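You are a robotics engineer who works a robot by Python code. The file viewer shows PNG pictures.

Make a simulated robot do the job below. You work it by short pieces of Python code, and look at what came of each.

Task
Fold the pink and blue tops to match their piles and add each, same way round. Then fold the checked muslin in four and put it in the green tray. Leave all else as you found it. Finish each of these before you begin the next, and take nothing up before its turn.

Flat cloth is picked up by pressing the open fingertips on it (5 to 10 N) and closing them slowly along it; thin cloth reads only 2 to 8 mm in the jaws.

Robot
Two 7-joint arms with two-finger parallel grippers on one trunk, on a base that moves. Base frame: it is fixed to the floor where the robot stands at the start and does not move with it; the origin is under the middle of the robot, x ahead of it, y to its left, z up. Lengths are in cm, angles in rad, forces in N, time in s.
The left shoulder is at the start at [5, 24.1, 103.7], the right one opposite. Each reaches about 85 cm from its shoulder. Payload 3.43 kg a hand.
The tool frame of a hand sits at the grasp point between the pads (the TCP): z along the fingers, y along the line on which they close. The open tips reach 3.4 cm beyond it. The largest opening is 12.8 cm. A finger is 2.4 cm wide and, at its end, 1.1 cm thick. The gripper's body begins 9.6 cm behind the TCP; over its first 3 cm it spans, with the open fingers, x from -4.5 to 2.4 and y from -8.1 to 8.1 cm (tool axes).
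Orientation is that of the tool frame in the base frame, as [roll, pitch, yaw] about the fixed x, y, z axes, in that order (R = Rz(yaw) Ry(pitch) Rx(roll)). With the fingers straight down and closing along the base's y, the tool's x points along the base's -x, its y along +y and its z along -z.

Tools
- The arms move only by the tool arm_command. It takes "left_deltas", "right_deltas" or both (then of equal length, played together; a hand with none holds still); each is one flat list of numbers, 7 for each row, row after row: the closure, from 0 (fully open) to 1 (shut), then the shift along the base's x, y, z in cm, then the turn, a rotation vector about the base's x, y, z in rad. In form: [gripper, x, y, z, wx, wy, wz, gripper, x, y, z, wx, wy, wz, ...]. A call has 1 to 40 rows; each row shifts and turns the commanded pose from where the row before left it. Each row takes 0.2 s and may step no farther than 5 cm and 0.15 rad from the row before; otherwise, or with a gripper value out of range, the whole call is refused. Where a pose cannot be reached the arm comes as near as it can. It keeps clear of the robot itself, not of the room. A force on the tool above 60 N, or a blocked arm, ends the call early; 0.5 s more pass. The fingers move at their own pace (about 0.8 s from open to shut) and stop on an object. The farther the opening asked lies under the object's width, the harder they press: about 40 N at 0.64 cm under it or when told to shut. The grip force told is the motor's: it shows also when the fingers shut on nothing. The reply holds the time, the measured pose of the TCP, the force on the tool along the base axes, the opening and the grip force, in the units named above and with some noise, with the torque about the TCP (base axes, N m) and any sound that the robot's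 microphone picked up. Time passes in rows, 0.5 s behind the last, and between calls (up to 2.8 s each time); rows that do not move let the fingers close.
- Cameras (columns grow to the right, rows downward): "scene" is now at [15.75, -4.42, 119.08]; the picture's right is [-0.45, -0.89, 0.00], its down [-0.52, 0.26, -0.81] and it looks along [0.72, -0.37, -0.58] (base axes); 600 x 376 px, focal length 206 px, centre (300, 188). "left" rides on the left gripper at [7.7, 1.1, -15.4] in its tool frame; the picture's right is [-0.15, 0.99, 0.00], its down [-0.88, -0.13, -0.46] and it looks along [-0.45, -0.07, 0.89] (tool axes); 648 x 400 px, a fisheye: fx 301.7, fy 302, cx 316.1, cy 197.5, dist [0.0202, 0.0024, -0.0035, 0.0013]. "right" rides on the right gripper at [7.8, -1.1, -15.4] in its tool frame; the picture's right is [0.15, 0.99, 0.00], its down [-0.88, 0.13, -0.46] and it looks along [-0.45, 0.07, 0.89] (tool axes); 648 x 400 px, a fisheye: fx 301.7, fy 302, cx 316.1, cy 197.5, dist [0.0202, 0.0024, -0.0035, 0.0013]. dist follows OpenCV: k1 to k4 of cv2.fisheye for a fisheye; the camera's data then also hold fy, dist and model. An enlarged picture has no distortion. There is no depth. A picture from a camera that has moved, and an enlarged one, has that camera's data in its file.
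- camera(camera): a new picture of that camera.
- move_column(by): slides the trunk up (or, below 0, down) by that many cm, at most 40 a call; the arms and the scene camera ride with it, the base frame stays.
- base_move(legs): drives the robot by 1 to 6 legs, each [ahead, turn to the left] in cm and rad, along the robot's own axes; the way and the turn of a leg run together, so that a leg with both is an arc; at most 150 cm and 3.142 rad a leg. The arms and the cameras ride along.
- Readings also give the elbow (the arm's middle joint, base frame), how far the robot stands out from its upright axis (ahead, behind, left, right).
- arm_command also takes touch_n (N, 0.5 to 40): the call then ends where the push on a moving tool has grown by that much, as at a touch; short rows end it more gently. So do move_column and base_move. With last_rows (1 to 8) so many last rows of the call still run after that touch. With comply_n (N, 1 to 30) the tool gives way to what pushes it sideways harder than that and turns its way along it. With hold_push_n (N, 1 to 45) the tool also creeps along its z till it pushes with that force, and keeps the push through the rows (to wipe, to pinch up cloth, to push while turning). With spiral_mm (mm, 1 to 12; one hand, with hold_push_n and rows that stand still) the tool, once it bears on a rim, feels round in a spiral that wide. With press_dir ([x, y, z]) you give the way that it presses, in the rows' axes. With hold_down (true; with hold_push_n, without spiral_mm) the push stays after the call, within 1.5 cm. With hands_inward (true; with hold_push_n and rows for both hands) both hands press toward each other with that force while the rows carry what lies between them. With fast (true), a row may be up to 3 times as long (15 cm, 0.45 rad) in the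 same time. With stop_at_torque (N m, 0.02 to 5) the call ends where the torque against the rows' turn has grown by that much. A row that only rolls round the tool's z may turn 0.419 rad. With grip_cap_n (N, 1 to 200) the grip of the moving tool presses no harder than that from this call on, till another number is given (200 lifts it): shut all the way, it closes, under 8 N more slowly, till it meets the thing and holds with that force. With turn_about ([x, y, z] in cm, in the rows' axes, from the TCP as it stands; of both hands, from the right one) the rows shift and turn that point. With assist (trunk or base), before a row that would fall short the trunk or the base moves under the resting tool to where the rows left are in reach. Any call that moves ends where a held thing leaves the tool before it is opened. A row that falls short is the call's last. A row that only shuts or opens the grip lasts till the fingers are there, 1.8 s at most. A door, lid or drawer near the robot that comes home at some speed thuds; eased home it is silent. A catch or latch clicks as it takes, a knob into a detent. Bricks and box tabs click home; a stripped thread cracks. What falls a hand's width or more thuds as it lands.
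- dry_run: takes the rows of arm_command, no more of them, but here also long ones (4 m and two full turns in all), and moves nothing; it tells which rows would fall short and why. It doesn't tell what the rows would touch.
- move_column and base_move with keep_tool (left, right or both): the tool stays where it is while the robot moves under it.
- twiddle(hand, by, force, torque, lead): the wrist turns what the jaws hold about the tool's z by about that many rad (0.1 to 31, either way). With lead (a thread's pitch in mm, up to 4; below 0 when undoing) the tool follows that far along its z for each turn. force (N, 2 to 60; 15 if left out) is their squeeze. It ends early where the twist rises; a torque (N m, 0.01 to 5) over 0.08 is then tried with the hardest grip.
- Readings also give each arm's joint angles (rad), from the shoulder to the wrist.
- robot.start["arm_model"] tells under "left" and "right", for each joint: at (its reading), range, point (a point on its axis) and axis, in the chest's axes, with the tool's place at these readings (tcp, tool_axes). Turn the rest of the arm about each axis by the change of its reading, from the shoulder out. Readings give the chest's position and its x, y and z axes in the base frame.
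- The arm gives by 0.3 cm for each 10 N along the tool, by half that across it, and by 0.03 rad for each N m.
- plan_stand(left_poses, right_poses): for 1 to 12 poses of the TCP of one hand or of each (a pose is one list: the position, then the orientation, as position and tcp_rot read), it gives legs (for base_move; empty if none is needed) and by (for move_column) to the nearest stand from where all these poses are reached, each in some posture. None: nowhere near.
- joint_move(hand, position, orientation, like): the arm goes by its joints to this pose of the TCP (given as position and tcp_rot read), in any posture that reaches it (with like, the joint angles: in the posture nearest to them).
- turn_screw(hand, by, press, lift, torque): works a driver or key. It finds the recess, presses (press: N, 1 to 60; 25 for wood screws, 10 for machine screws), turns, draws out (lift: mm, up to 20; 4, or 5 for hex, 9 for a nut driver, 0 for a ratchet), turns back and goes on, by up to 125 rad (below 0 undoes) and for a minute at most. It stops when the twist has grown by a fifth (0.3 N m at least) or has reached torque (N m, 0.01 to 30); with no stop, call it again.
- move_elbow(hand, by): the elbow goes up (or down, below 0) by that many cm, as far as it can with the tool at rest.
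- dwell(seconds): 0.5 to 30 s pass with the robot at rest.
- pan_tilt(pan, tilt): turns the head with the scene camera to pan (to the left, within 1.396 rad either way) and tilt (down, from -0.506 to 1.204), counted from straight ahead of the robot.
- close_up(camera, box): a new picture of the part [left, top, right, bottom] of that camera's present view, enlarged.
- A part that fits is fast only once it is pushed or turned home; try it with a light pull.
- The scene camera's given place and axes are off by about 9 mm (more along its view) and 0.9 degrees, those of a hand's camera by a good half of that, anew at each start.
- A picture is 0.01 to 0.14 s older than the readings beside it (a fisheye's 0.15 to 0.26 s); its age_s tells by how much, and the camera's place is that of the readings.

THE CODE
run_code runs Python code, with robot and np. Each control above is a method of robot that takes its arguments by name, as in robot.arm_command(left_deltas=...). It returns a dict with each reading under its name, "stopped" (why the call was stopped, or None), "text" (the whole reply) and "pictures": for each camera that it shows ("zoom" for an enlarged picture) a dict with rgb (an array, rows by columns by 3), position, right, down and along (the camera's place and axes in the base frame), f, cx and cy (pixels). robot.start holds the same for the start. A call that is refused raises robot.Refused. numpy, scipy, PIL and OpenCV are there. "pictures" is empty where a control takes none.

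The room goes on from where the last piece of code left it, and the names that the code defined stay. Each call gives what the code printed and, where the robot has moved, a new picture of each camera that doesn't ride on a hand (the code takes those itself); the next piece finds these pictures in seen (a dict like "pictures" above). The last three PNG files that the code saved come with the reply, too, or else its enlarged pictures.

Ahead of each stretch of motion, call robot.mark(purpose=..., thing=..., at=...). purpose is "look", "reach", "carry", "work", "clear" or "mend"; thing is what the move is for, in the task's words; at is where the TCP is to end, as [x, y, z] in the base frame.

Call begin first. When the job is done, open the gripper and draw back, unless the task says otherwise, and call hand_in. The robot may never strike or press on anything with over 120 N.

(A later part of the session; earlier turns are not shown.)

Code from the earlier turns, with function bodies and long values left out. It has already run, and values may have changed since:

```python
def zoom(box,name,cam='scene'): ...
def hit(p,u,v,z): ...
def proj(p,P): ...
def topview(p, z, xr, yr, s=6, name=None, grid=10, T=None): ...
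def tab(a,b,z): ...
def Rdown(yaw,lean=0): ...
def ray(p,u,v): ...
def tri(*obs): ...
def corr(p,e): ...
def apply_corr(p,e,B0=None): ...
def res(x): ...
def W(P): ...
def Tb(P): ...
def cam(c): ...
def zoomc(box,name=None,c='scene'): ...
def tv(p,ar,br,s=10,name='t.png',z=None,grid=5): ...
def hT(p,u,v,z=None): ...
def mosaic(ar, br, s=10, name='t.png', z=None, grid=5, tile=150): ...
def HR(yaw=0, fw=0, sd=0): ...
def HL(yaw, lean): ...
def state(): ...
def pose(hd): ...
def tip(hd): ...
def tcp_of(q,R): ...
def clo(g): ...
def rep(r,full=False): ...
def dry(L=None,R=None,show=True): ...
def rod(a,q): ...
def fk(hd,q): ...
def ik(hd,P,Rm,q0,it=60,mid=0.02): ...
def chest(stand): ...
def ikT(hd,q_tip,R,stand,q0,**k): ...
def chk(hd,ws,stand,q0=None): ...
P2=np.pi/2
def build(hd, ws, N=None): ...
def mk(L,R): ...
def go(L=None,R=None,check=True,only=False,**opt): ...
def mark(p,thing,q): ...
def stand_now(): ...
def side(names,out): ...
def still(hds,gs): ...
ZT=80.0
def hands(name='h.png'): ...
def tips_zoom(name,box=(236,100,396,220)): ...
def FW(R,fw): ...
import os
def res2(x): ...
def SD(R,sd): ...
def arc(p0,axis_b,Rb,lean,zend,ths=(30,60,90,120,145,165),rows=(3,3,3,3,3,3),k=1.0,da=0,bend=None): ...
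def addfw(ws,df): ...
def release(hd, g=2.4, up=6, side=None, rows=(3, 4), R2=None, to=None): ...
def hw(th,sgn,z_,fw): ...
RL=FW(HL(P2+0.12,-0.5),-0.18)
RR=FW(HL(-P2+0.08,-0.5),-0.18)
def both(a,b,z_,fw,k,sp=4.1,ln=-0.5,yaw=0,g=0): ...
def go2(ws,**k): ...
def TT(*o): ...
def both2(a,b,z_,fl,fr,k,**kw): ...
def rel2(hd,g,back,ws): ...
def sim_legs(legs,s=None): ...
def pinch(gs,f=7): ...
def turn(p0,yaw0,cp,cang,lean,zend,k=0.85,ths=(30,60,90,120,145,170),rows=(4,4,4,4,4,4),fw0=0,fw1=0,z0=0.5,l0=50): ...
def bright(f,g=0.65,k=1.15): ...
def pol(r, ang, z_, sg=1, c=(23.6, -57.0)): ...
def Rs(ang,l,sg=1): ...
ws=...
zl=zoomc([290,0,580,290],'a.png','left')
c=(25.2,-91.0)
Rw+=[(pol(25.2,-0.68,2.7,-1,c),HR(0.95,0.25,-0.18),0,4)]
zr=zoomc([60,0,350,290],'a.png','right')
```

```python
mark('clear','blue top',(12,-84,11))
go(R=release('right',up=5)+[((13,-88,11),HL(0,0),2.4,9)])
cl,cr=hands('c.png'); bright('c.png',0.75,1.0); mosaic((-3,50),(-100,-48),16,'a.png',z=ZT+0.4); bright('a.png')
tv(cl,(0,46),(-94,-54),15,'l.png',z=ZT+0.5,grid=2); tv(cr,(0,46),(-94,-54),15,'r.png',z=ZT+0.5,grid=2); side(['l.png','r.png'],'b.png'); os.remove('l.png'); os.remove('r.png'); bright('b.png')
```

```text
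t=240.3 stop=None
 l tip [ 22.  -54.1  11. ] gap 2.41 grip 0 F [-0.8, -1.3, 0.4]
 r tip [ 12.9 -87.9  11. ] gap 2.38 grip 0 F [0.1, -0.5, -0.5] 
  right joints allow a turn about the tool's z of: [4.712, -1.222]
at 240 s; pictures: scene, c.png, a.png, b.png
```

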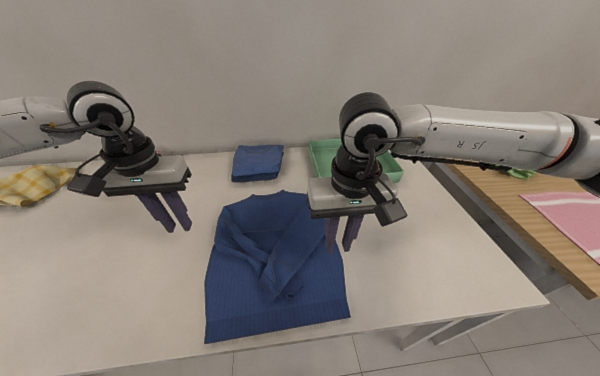

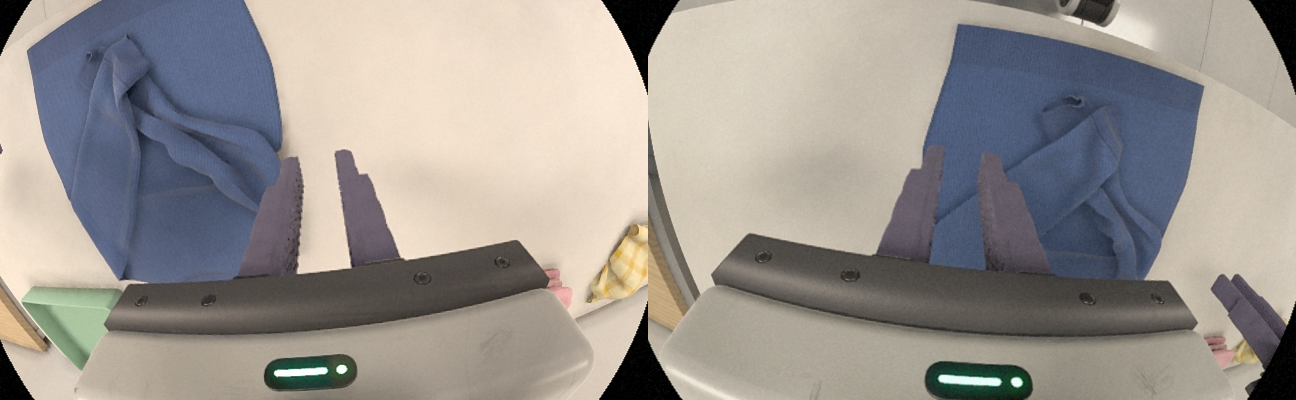

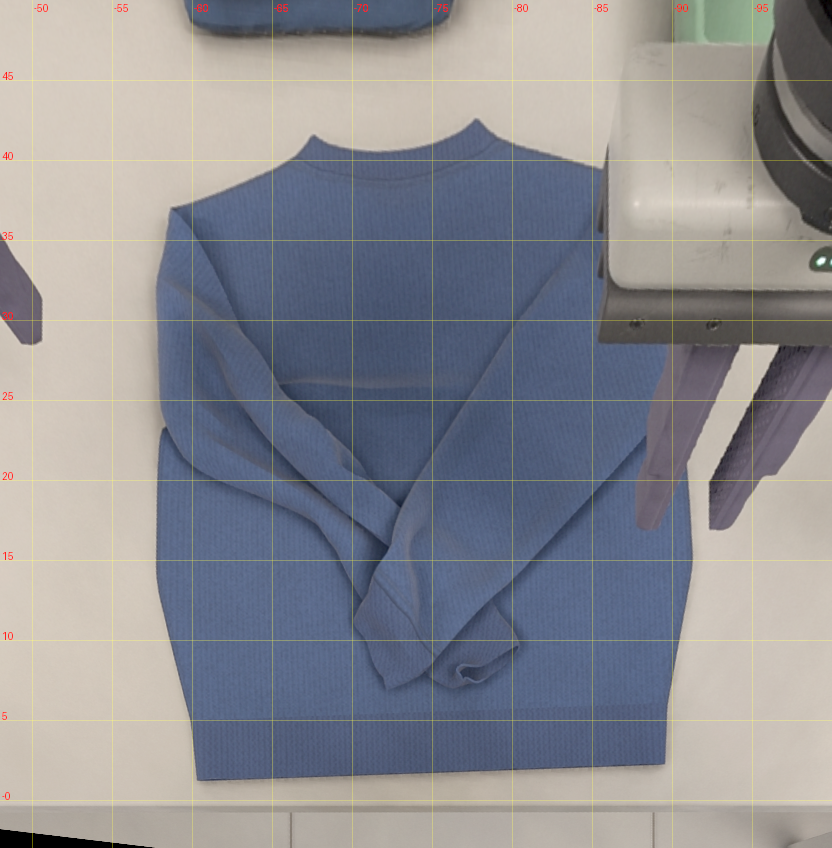

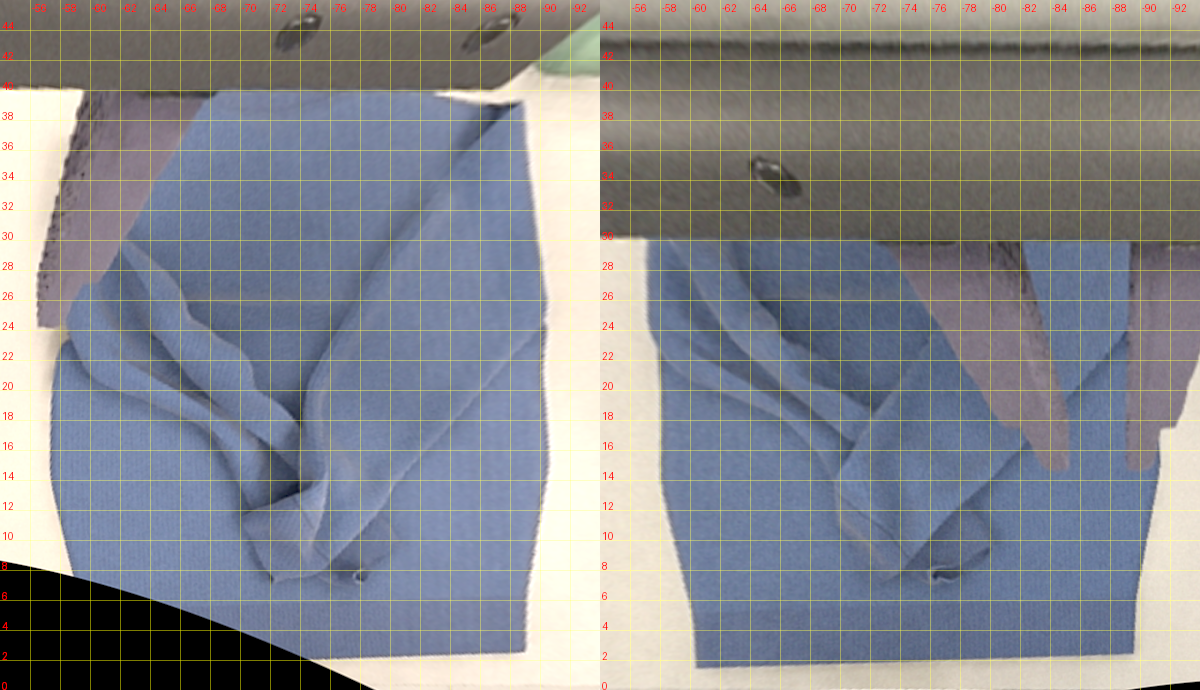

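```python
mark('mend','blue top',(33,-72.6,0))
RA=HL(0.04,0); RB=FW(HL(0.04,0),0.2)
go(L=[((29,-66,8),RB,10,5),((32.5,-72.6,3),RB,12.8,4),((32.5,-72.6,0.7),RB,12.8,2)],R=[((7,-79,8),RA,10,5),((4.6,-74.8,3),RA,12.8,4),((4.6,-74.8,0.5),RA,12.8,2)])
rep(robot.arm_command(**still(['right'],[12.8]*4),hold_push_n=12,press_dir=[0,0,-1],hold_down=True))
z0=tip('left')[2]
go(L=[((32.5,-72.6,z0),RB,12.8,3),((36.3,-72.5,z0),RB,12.8,7)],hold_push_n=3,press_dir=[0,0,-1])
cl,cr=hands('c.png'); bright('c.png',0.75,1.0)
```

```text
t=243.0 stop=None
 l tip [ 32.5 -72.6   0.7] gap 12.80 grip 0 F [-0.2, 0.4, 0.0]
 r tip [  4.6 -74.8   0.5] gap 12.74 grip 0 F [-0.7, -1.1, 0.8] 
  left joints allow a turn about the tool's z of: [0.873, -5.411] right joints allow a turn about the tool's z of: [4.538, -1.571]
t=243.9 stop=None
 l tip [ 32.5 -72.6   0.7] gap 12.80 grip 0 F [-0.1, 0.3, -0.1]
 r tip [  4.6 -74.8   0.2] gap 12.74 grip 0 F [-1.1, -3.3, 13.5] 
  right joints allow a turn about the tool's z of: [4.538, -1.571]
t=246.4 stop=None
 l tip [ 36.1 -72.5   0.5] gap 12.80 grip 0 F [-4.2, -2.3, 3.0]
 r tip [  4.6 -74.8   0.2] gap 12.74 grip 0 F [-0.5, -2.5, 12.3] 
  left joints allow a turn about the tool's z of: [0.698, -5.236]
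at 246 s; pictures: scene, c.png
```

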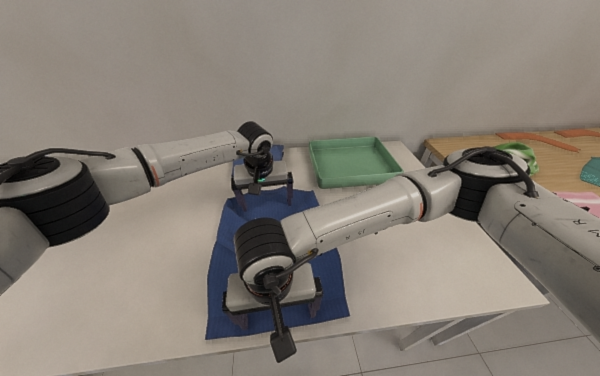

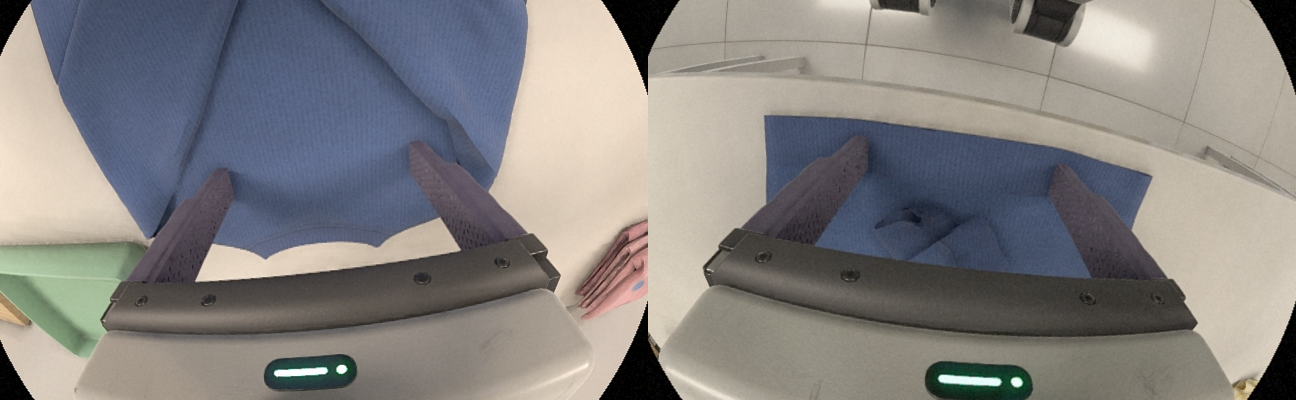

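```python
mark('reach','blue top',(34.5,-58.8,4.5))
go(L=[((36.1,-72.3,4.5),RB,11,3),((35.5,-65,7),RB,5,3),((34.5,-58.8,5),RB,2.8,4)],R=[((4.6,-74.6,4.5),RA,11,3),((4.3,-68,6),RA,5,3),((4,-61.3,4.5),RA,2.4,4)])
cl,cr=hands('c.png'); bright('c.png',0.75,1.0)
tv(cl,(20,48),(-84,-52),20,'l.png',z=ZT+0.6,grid=2); tv(cr,(-2,26),(-84,-52),20,'r.png',z=ZT+0.3,grid=2); side(['l.png','r.png'],'b.png'); os.remove('l.png'); os.remove('r.png'); bright('b.png')
mosaic((-3,50),(-100,-48),14,'a.png',z=ZT+0.4); bright('a.png')
```

```text
t=248.9 stop=None
 l tip [ 34.6 -58.8   4.8] gap 2.77 grip 0 F [-1.0, -0.4, 0.5]
 r tip [  4.  -61.3   4. ] gap 2.44 grip 0 F [0.3, -1.9, 0.8] 
  left joints allow a turn about the tool's z of: [0.698, -5.236] right joints allow a turn about the tool's z of: [4.363, -1.571]
at 249 s; pictures: scene, c.png, b.png, a.png
```

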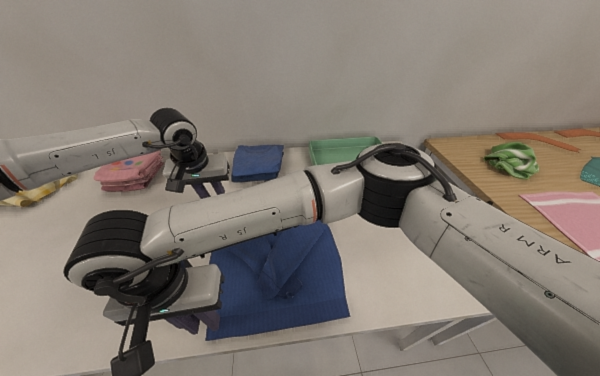

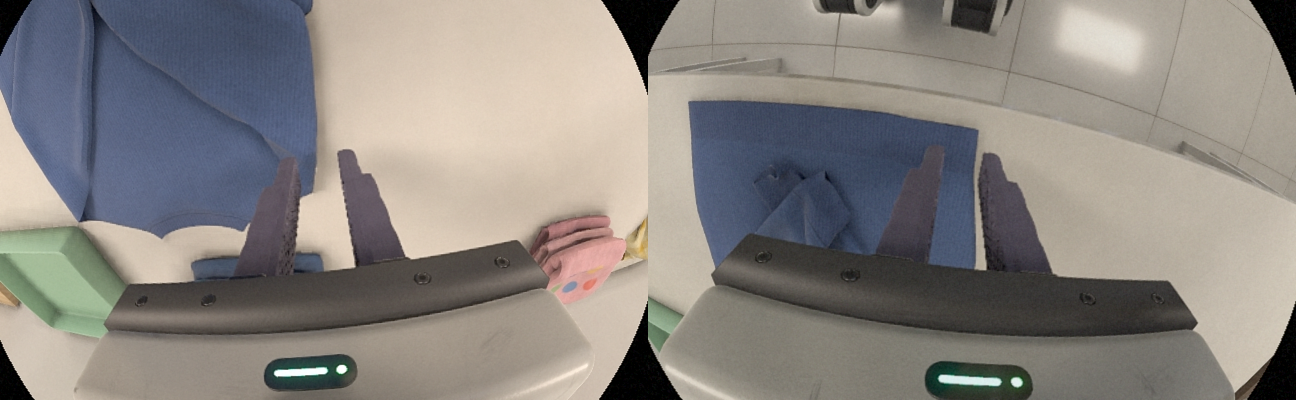

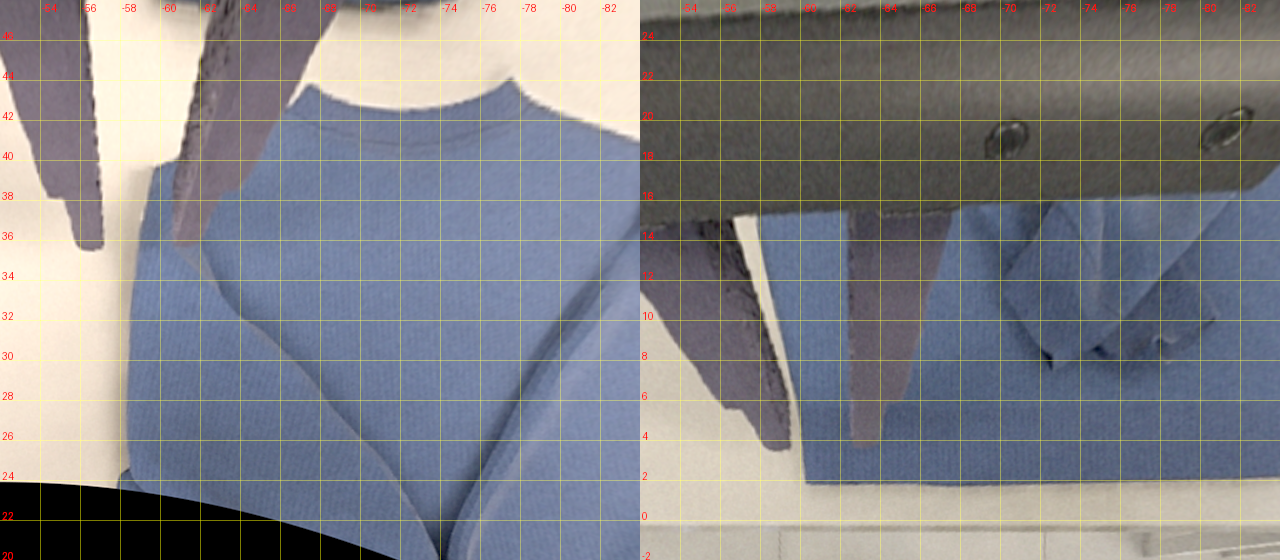

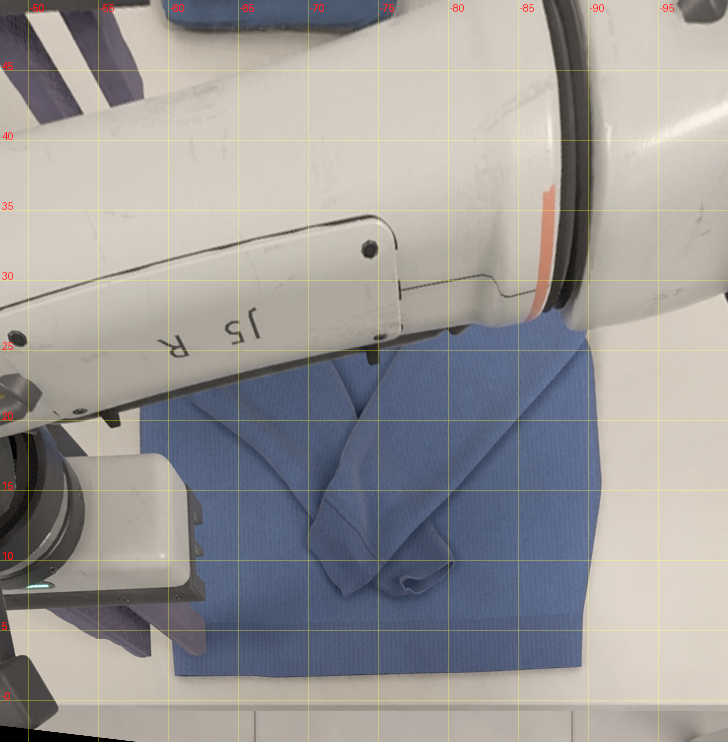

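```python
mark('reach','blue top',(32,-59.4,0))
RA=HL(0.0,0); RB=FW(HL(0.03,0),0.2)
go(L=[((32,-59.45,3),RB,2.6,3),((32,-59.45,0.9),RB,2.6,2)],R=[((7,-60.6,2.5),RA,2.3,3),((7,-60.6,0.5),RA,2.3,2)])
mark('work','blue top',(32,-59.4,0))
pinch({'left':2.6,'right':2.4},f=8)
cl,cr=hands('c.png'); bright('c.png',0.75,1.0)
tv(cl,(20,48),(-84,-52),20,'l.png',z=ZT+0.4,grid=2); tv(cr,(-2,26),(-92,-52),20,'r.png',z=ZT+0.2,grid=2); side(['l.png','r.png'],'b.png'); os.remove('l.png'); os.remove('r.png'); bright('b.png')
tips_zoom('a.png',(216,40,416,240)); bright('a.png')
```

```text
t=250.7 stop=None
 l tip [ 32.  -59.4   0.9] gap 2.77 grip 0 F [-0.5, -1.2, 1.1]
 r tip [  7.  -60.6   0.5] gap 2.44 grip 0 F [1.1, -0.5, 1.1] 
  left joints allow a turn about the tool's z of: [0.873, -5.236] right joints allow a turn about the tool's z of: [4.538, -1.396]
t=257.7 stop=None
 l tip [ 32.  -59.5   0.5] gap 0.49 grip 5 F [-2.2, -0.7, 9.0]
 r tip [  7.  -60.6   0.2] gap 0.43 grip 9 F [1.3, -1.3, 7.2] 
  left joints allow a turn about the tool's z of: [0.873, -5.236] right joints allow a turn about the tool's z of: [4.538, -1.396]
at 258 s; pictures: scene, c.png, b.png, a.png
```

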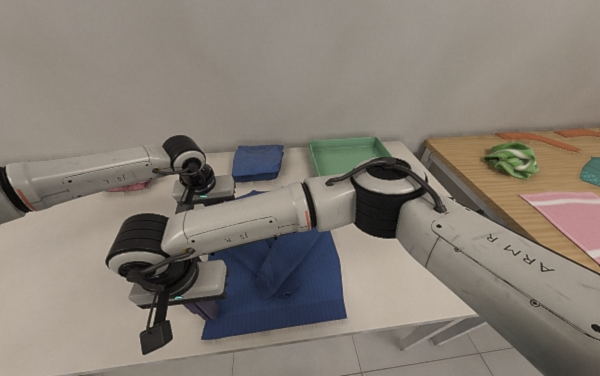

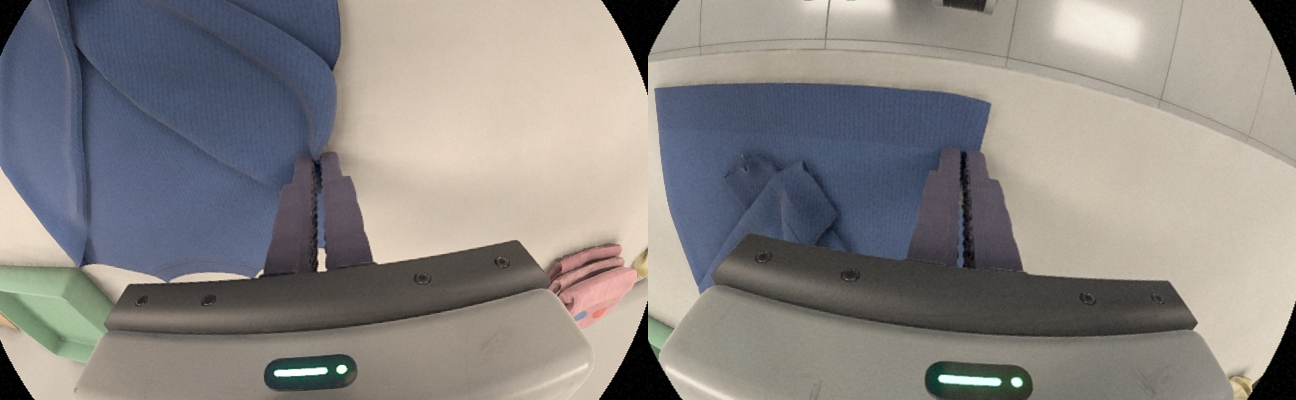

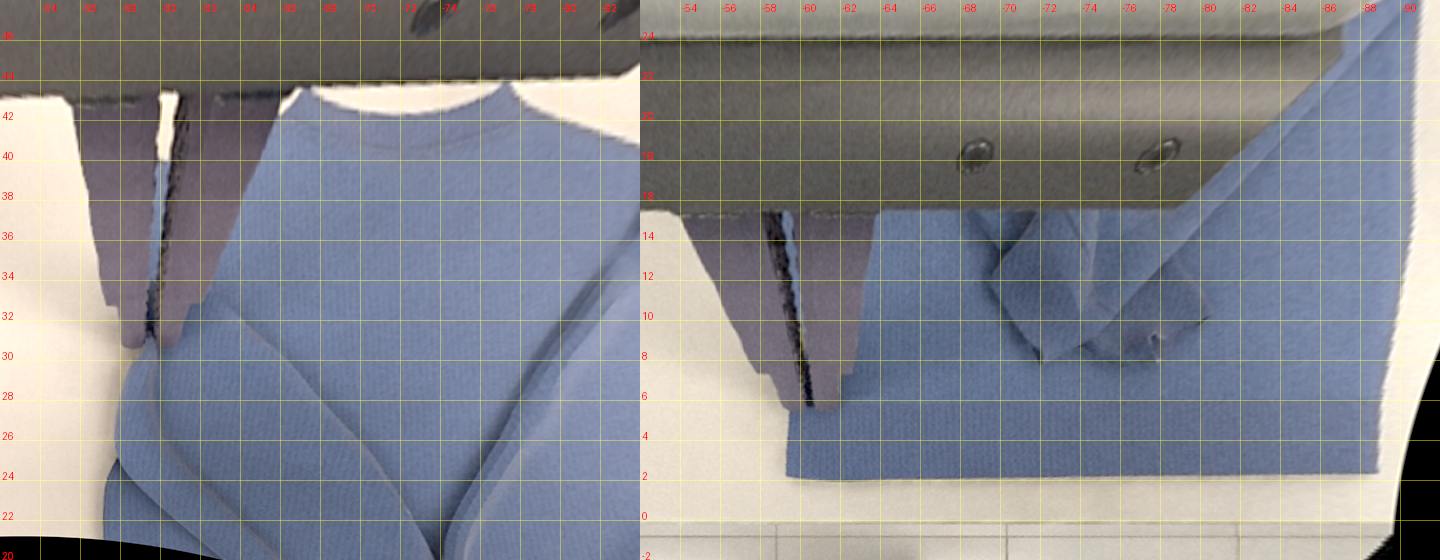

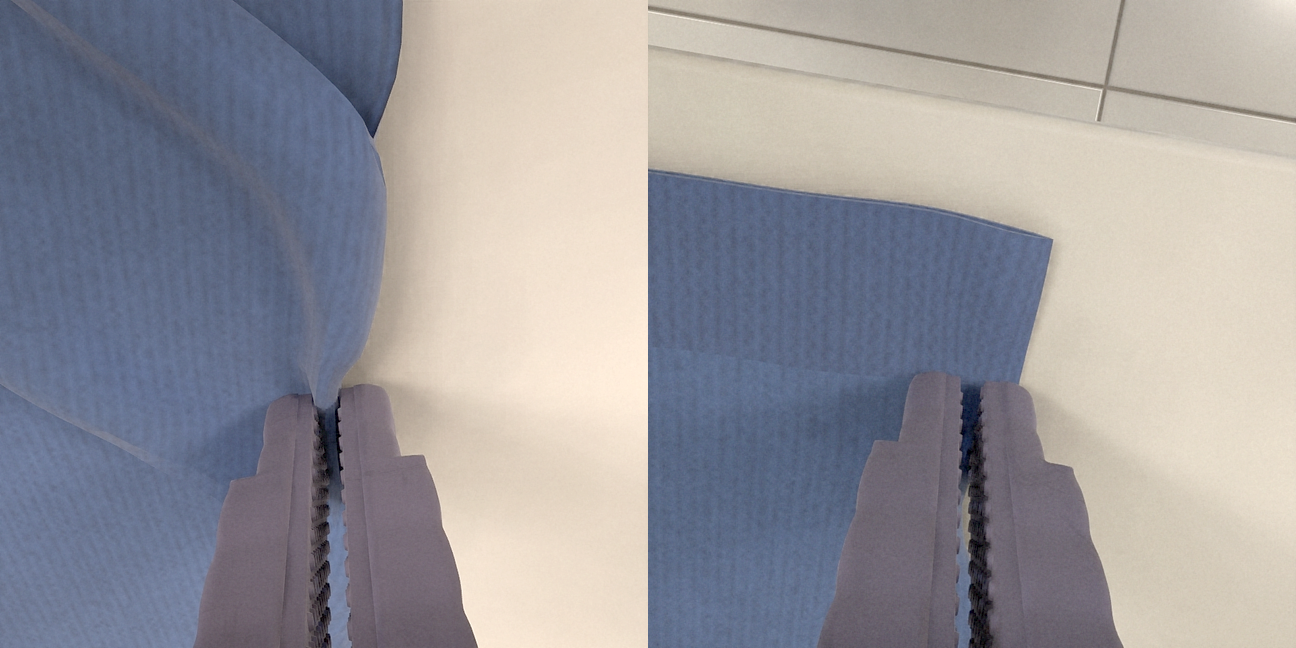

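```python
Lw=arc(tip('left'),-63.8,RB,0.4,2.9,k=1.15); Rw=arc(tip('right'),-64.8,RA,0.7,2.3,k=1.05)
mark('work','blue top',Lw[-1][0])
go(L=Lw,R=Rw)
cl,cr=hands('c.png'); bright('c.png',0.75,1.0)
mosaic((-3,50),(-100,-48),14,'a.png',z=ZT+0.8); bright('a.png')
```

```text
t=261.7 stop=None
 l tip [ 32.1 -67.7   2.4] gap 0.33 grip 40 F [-1.6, -1.9, 1.5]
 r tip [  7.  -68.8   1.9] gap 0.40 grip 7 F [-1.3, -0.6, -0.6] 
  left joints allow a turn about the tool's z of: [0.873, -5.236] right joints allow a turn about the tool's z of: [5.236, -2.793]
at 262 s; pictures: scene, c.png, a.png
```

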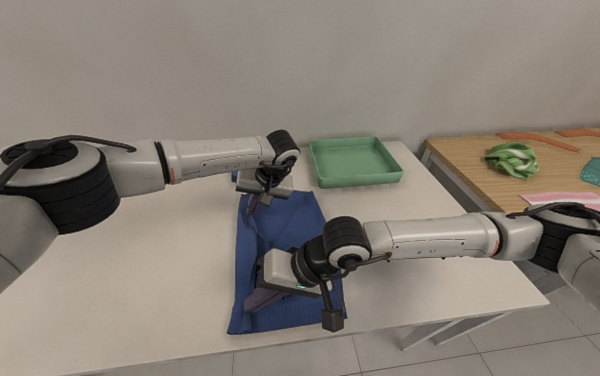

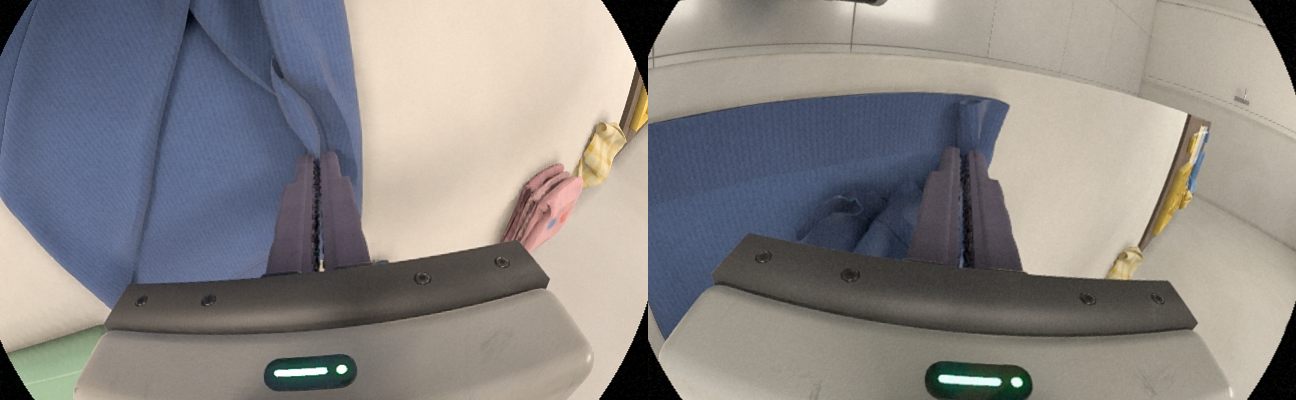

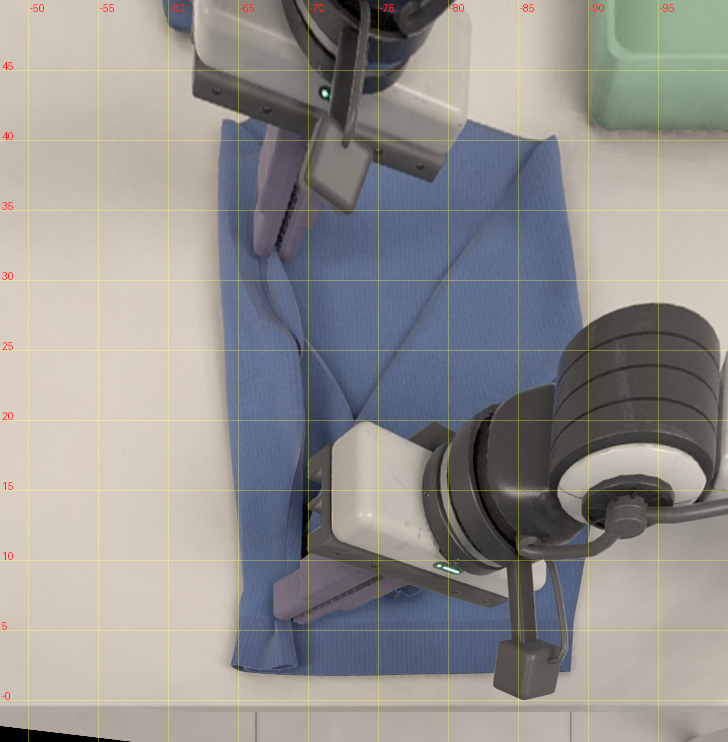

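```python
zoomc([205,205,315,345],'a.png'); bright('a.png')
zoomc([230,0,400,170],'b.png','left'); bright('b.png')
```

```text
at 262 s; pictures: a.png, b.png
```

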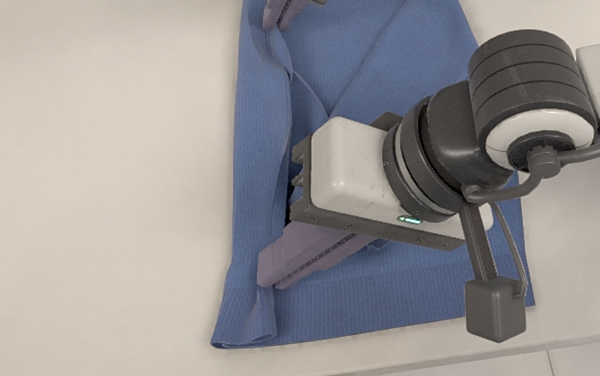

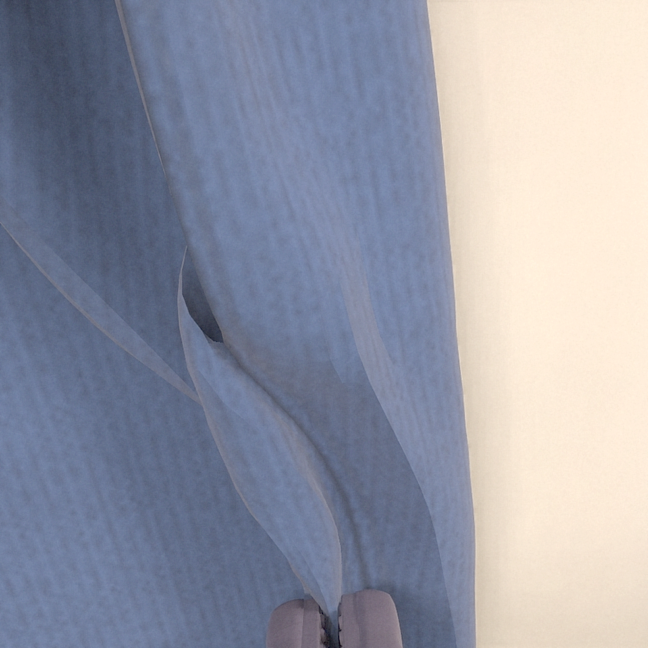

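```python
mark('clear','blue top',(32,-70,8))
pL,pR=tip('left'),tip('right'); QL,QR=pose('left')[1],pose('right')[1]
go(L=[(pL+[0,-0.7,0],QL,0,2),(pL+[0,-1.6,0.4],QL,2.4,3),(pL+[-0.5,-2.5,6],SD(QL,-0.15),2.4,4)],R=[(pR+[0,-0.3,0],QR,0,2),(pR+[0,-1.1,0.6],QR,2.4,3),(pR+[0,-4,6],SD(QR,-0.15),2.4,4)])
mark('reach','blue top',(7,-87.5,4.5))
RA=HL(0.09,0); RB=FW(HL(0.1,0),0.2)
go(L=[((20,-62,10),HL(0,0),2.4,6),((8,-70,9),RA,2.4,6),((7,-87.7,4.5),RA,2.4,8)],R=[((12,-88,10),HL(0,0),2.4,6),((26,-92,9),RB,2.6,6),((33,-87.3,5),RB,2.6,8)])
cl,cr=hands('c.png'); bright('c.png',0.75,1.0)
tv(cl,(-2,26),(-94,-60),20,'l.png',z=ZT+0.3,grid=2); tv(cr,(20,48),(-94,-60),20,'r.png',z=ZT+0.6,grid=2); side(['l.png','r.png'],'b.png'); os.remove('l.png'); os.remove('r.png'); bright('b.png')
mosaic((-3,50),(-100,-48),14,'a.png',z=ZT+0.8); bright('a.png')
```

```text
t=263.9 stop=None
 l tip [ 31.5 -70.2   8.4] gap 2.41 grip 0 F [-0.3, -0.6, 0.1]
 r tip [  7.  -72.9   7.8] gap 2.44 grip 0 F [-0.9, -0.9, -2.2] 
  left joints allow a turn about the tool's z of: [0.873, -5.236] right joints allow a turn about the tool's z of: [4.712, -1.396]
t=268.4 stop=None
 l tip [  7.  -87.6   4.5] gap 2.41 grip 0 F [-1.6, -0.2, 0.8]
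 r tip [ 33.  -87.2   5. ] gap 2.44 grip 0 F [-0.2, -3.0, 0.4] 
  left joints allow a turn about the tool's z of: [1.571, -4.363] right joints allow a turn about the tool's z of: [5.411, -0.698]
at 268 s; pictures: scene, c.png, b.png, a.png
```

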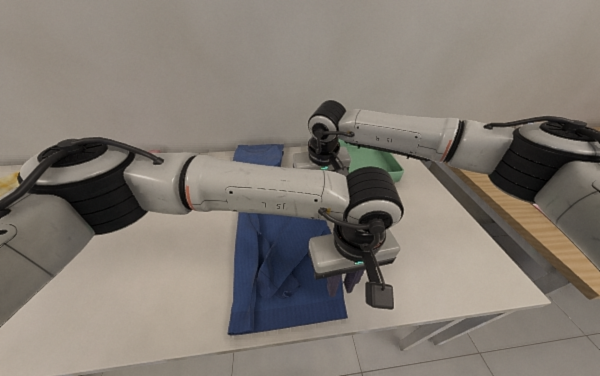

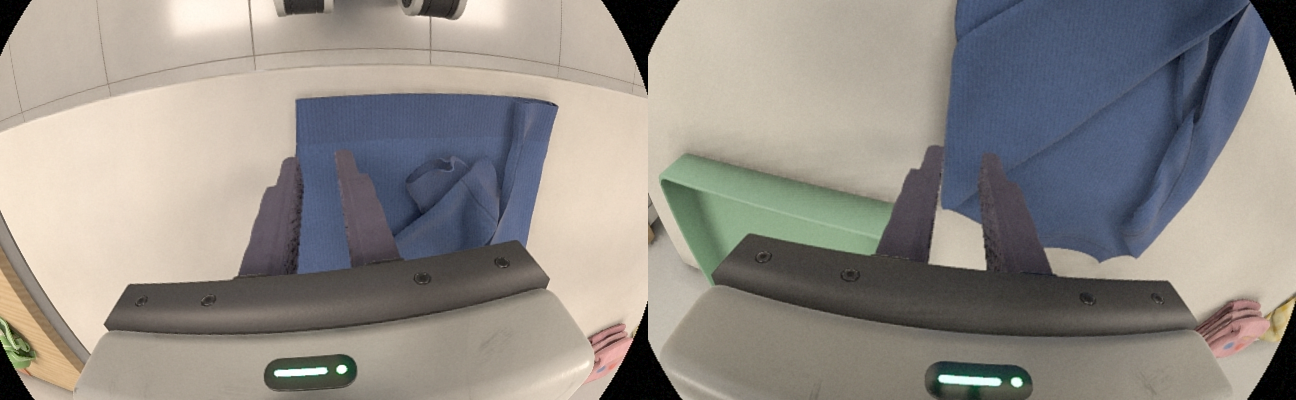

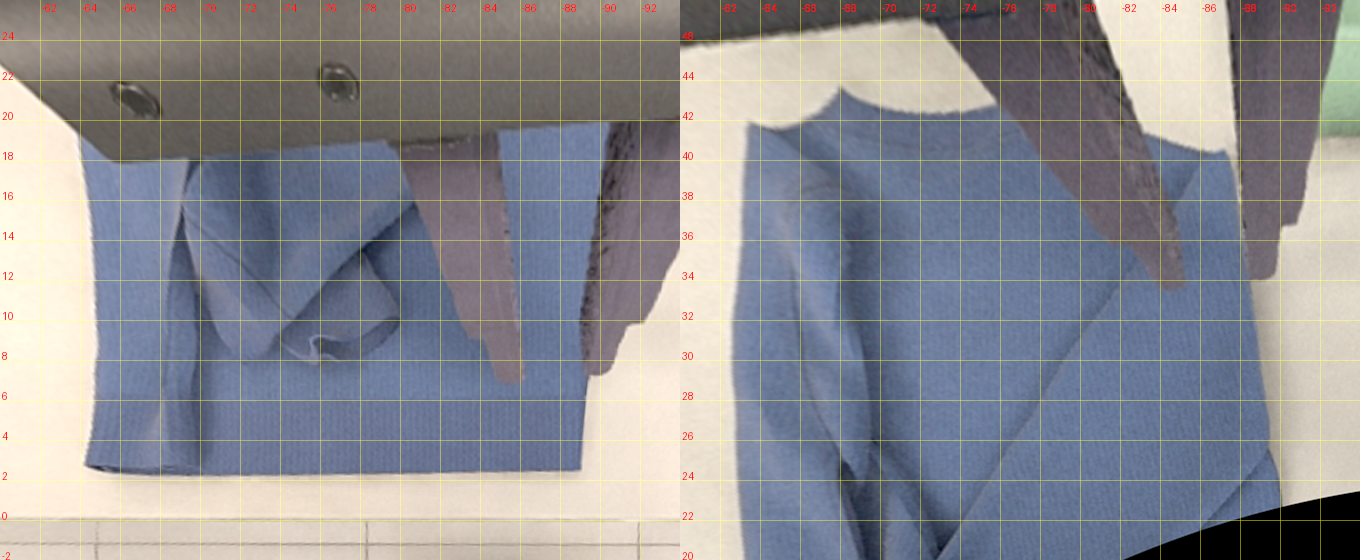

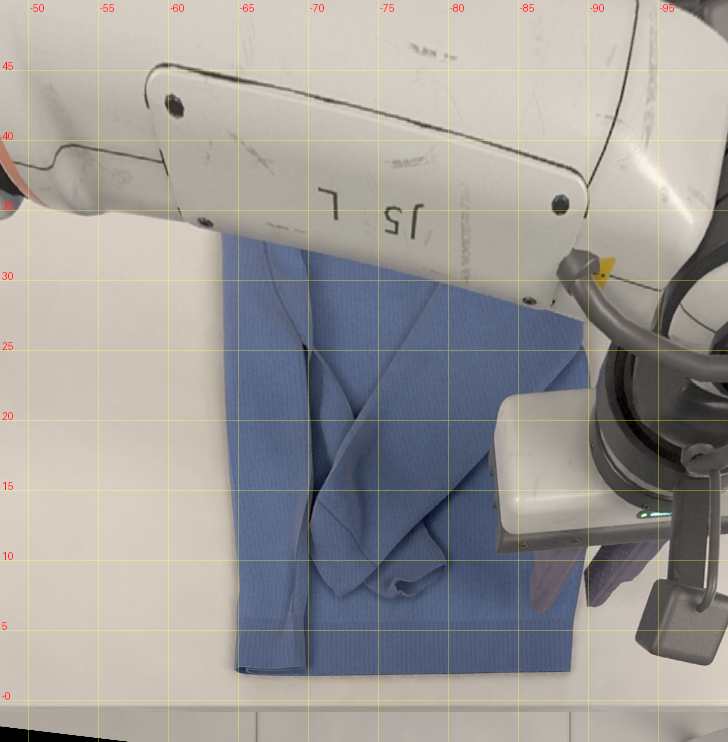

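```python
mark('reach','blue top',(33,-87.5,0))
go(L=[((7,-88.1,2.5),RA,2.4,2),((7,-88.1,0.5),RA,2.4,2)],R=[((33,-87.55,3),RB,2.4,2),((33,-87.55,0.9),RB,2.4,2)])
mark('work','blue top',(33,-87.5,0))
pinch({'left':2.4,'right':2.4},f=8)
cl,cr=hands('c.png'); bright('c.png',0.75,1.0)
tv(cl,(-2,26),(-94,-60),20,'l.png',z=ZT+0.6,grid=2); tv(cr,(20,48),(-94,-60),20,'r.png',z=ZT+0.6,grid=2); side(['l.png','r.png'],'b.png'); os.remove('l.png'); os.remove('r.png'); bright('b.png')
mosaic((-3,50),(-100,-48),14,'a.png',z=ZT+0.8); bright('a.png')
```

```text
t=269.6 stop=None
 l tip [  7.  -88.1   0.5] gap 2.41 grip 0 F [-0.2, -0.9, 0.7]
 r tip [ 33.  -87.6   0.9] gap 2.44 grip 0 F [-0.6, -1.9, 0.9] 
  left joints allow a turn about the tool's z of: [1.571, -4.363] right joints allow a turn about the tool's z of: [5.585, -0.698]
t=276.2 stop=None
 l tip [  7.  -88.1   0.2] gap 0.49 grip 12 F [-0.7, -0.5, 9.9]
 r tip [ 33.  -87.4   0.6] gap 0.40 grip 9 F [-0.3, -0.7, 7.3] 
  left joints allow a turn about the tool's z of: [1.571, -4.363] right joints allow a turn about the tool's z of: [5.585, -0.698]
at 276 s; pictures: scene, c.png, b.png, a.png
```

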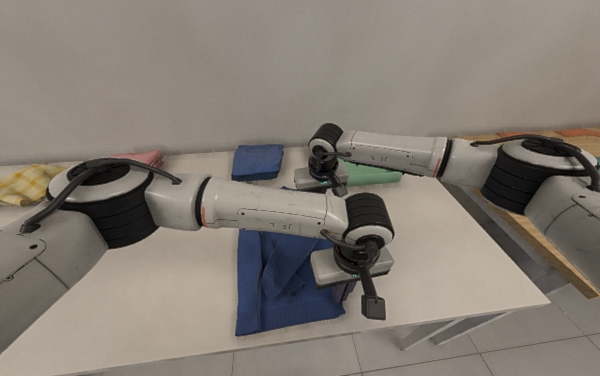

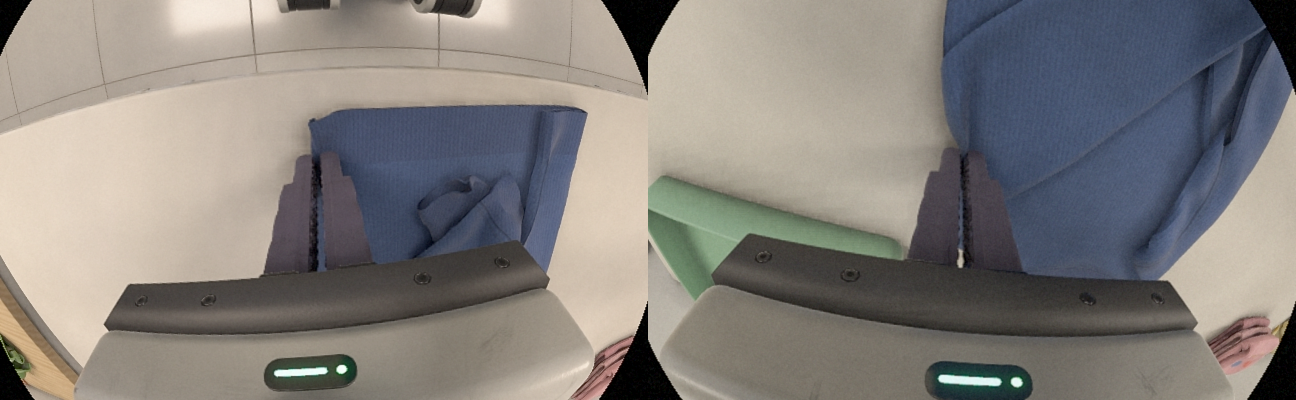

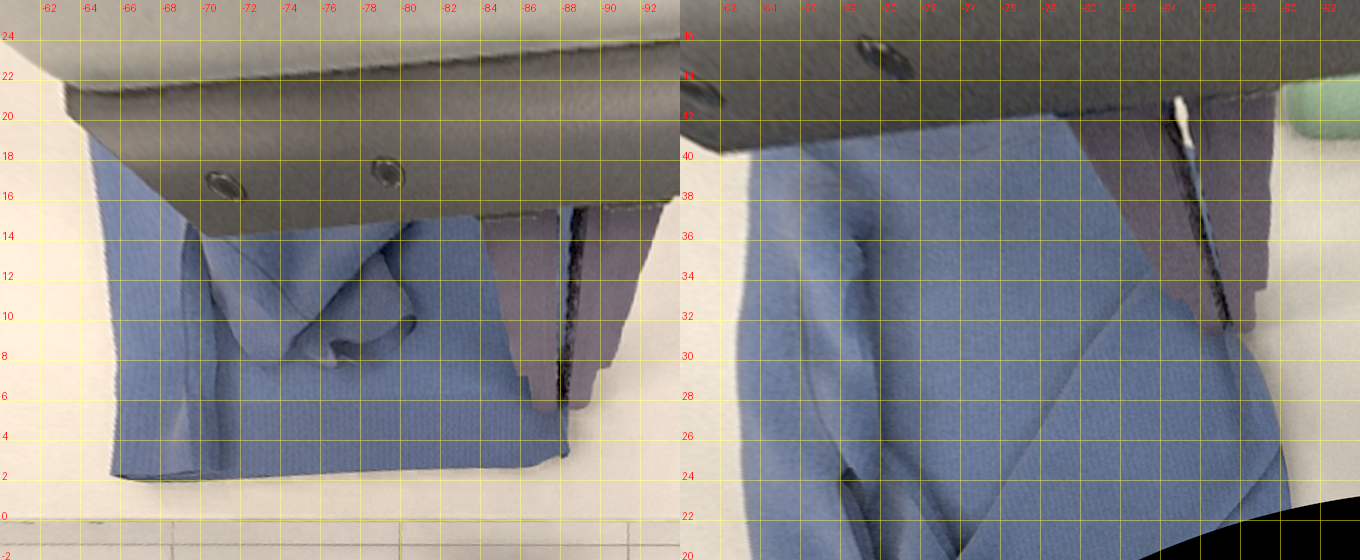

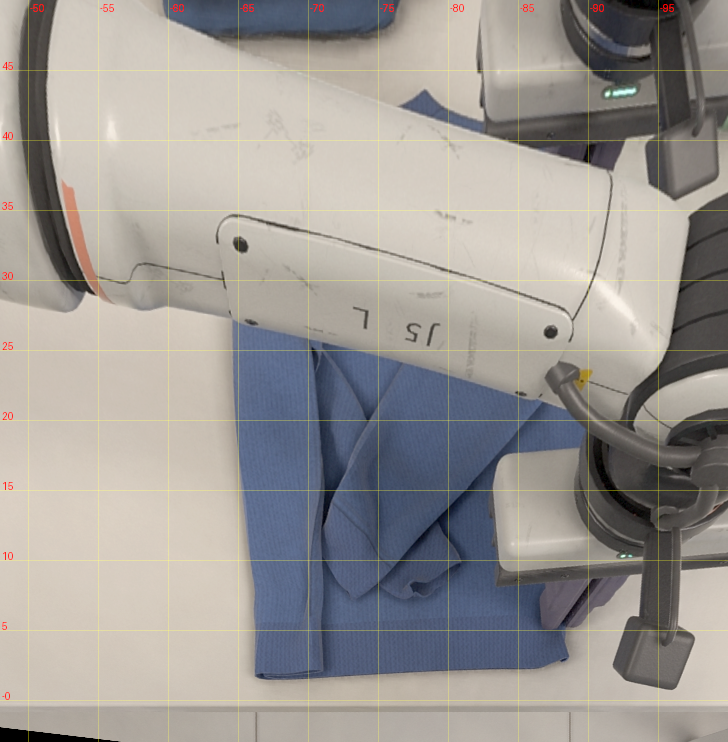

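```python
Lw=arc(tip('left'),-83.9,RA,0.7,2.6,k=1.05,da=-0.4); Rw=arc(tip('right'),-81.9,RB,0.4,3.0,k=1.05,da=-0.6)
mark('work','blue top',Rw[-1][0])
go(L=Lw,R=Rw)
cl,cr=hands('c.png'); bright('c.png',0.75,1.0)
mosaic((-3,50),(-100,-48),14,'a.png',z=ZT+0.8); bright('a.png')
```

```text
t=280.3 stop=None
 l tip [  6.6 -79.9   2.2] gap 0.40 grip 8 F [0.1, 0.1, -0.1]
 r tip [ 32.3 -76.7   2.5] gap 0.36 grip 9 F [1.1, -2.0, 1.6] 
  left joints allow a turn about the tool's z of: [2.793, -5.236] right joints allow a turn about the tool's z of: [5.236, -0.698]
at 281 s; pictures: scene, c.png, a.png
```

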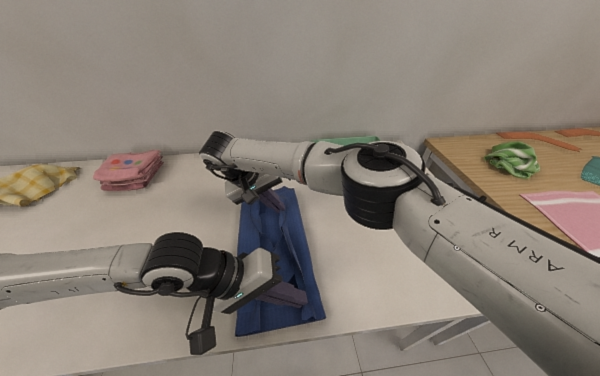

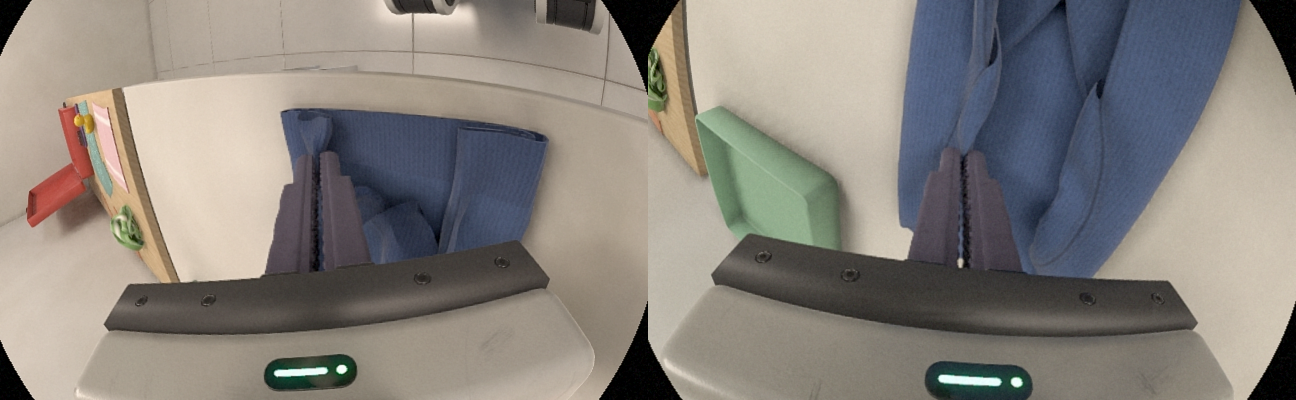

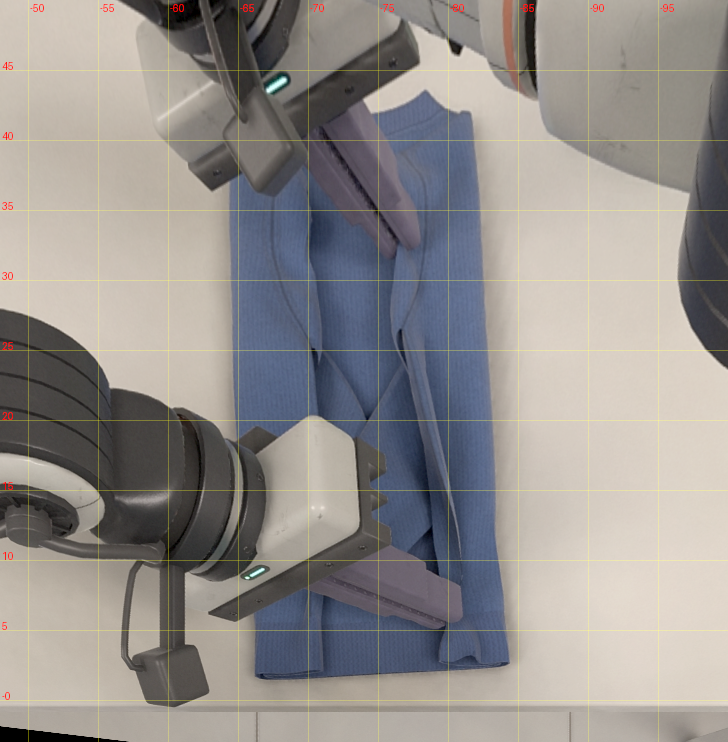

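```python
mark('clear','blue top',(32,-74,8))
pL,pR=tip('left'),tip('right'); QL,QR=pose('left')[1],pose('right')[1]
go(L=[(pL+[0,1.0,0],SD(QL,-0.08),0,3),(pL+[0,1.9,0.6],SD(QL,-0.08),2.4,3),(pL+[0,5,6],SD(QL,0.1),2.4,4)],R=[(pR+[0,0.5,0],QR,0,3),(pR+[0,1.4,0.4],QR,2.4,3),(pR+[-0.5,1.8,6],SD(QR,0.15),2.4,4)])
mark('reach','blue top',(3.3,-68.6,4.5))
RL=HL(P2+0.06,-0.45); RR=HL(-P2+0.06,-0.45)
go(L=[((5,-68,8),HR(0.8,0,-0.5),3,7),((3.3,-68.8,4.5),RL,3,9)],R=[((20,-84,9),HL(-0.7,-0.2),3,7),((3.9,-81.2,4.5),RR,3,9)])
cl,cr=hands('c.png'); bright('c.png',0.75,1.0)
tv(cl,(-2,26),(-90,-60),20,'l.png',z=ZT+0.8,grid=2); tv(cr,(-2,26),(-90,-60),20,'r.png',z=ZT+0.8,grid=2); side(['l.png','r.png'],'b.png'); os.remove('l.png'); os.remove('r.png'); bright('b.png')
mosaic((-3,50),(-100,-48),14,'a.png',z=ZT+0.8); bright('a.png')
```

```text
DRY: right hand would fall short: row 4, 5, 6 (row 4: the arm would meet the robot's body; short by 0.3 cm and 0.0 rad; another posture of the arm reaches the last pose; with assist the robot looks for a place from which the rows are in reach)
Traceback (most recent call last):
  File "code82", line 4, in <module>
    go(L=[(pL+[0,1.0,0],SD(QL,-0.08),0,3),(pL+[0,1.9,0.6],SD(QL,-0.08),2.4,3),(pL+[0,5,6],SD(QL,0.1),2.4,4)],R=[(pR+[0,0.5,0],QR,0,3),(pR+[0,1.4,0.4],QR,2.4,3),(pR+[-0.5,1.8,6],SD(QR,0.15),2.4,4)])
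    ~~^^^^^^^^^^^^^^^^^^^^^^^^^^^^^^^^^^^^^^^^^^^^^^^^^^^^^^^^^^^^^^^^^^^^^^^^^^^^^^^^^^^^^^^^^^^^^^^^^^^^^^^^^^^^^^^^^^^^^^^^^^^^^^^^^^^^^^^^^^^^^^^^^^^^^^^^^^^^^^^^^^^^^^^^^^^^^^^^^^^^^^^^^^^^^^^
  File "code16", line 28, in go
    raise RuntimeError('falls short')
RuntimeError: falls short
at 281 s; pictures: scene
```

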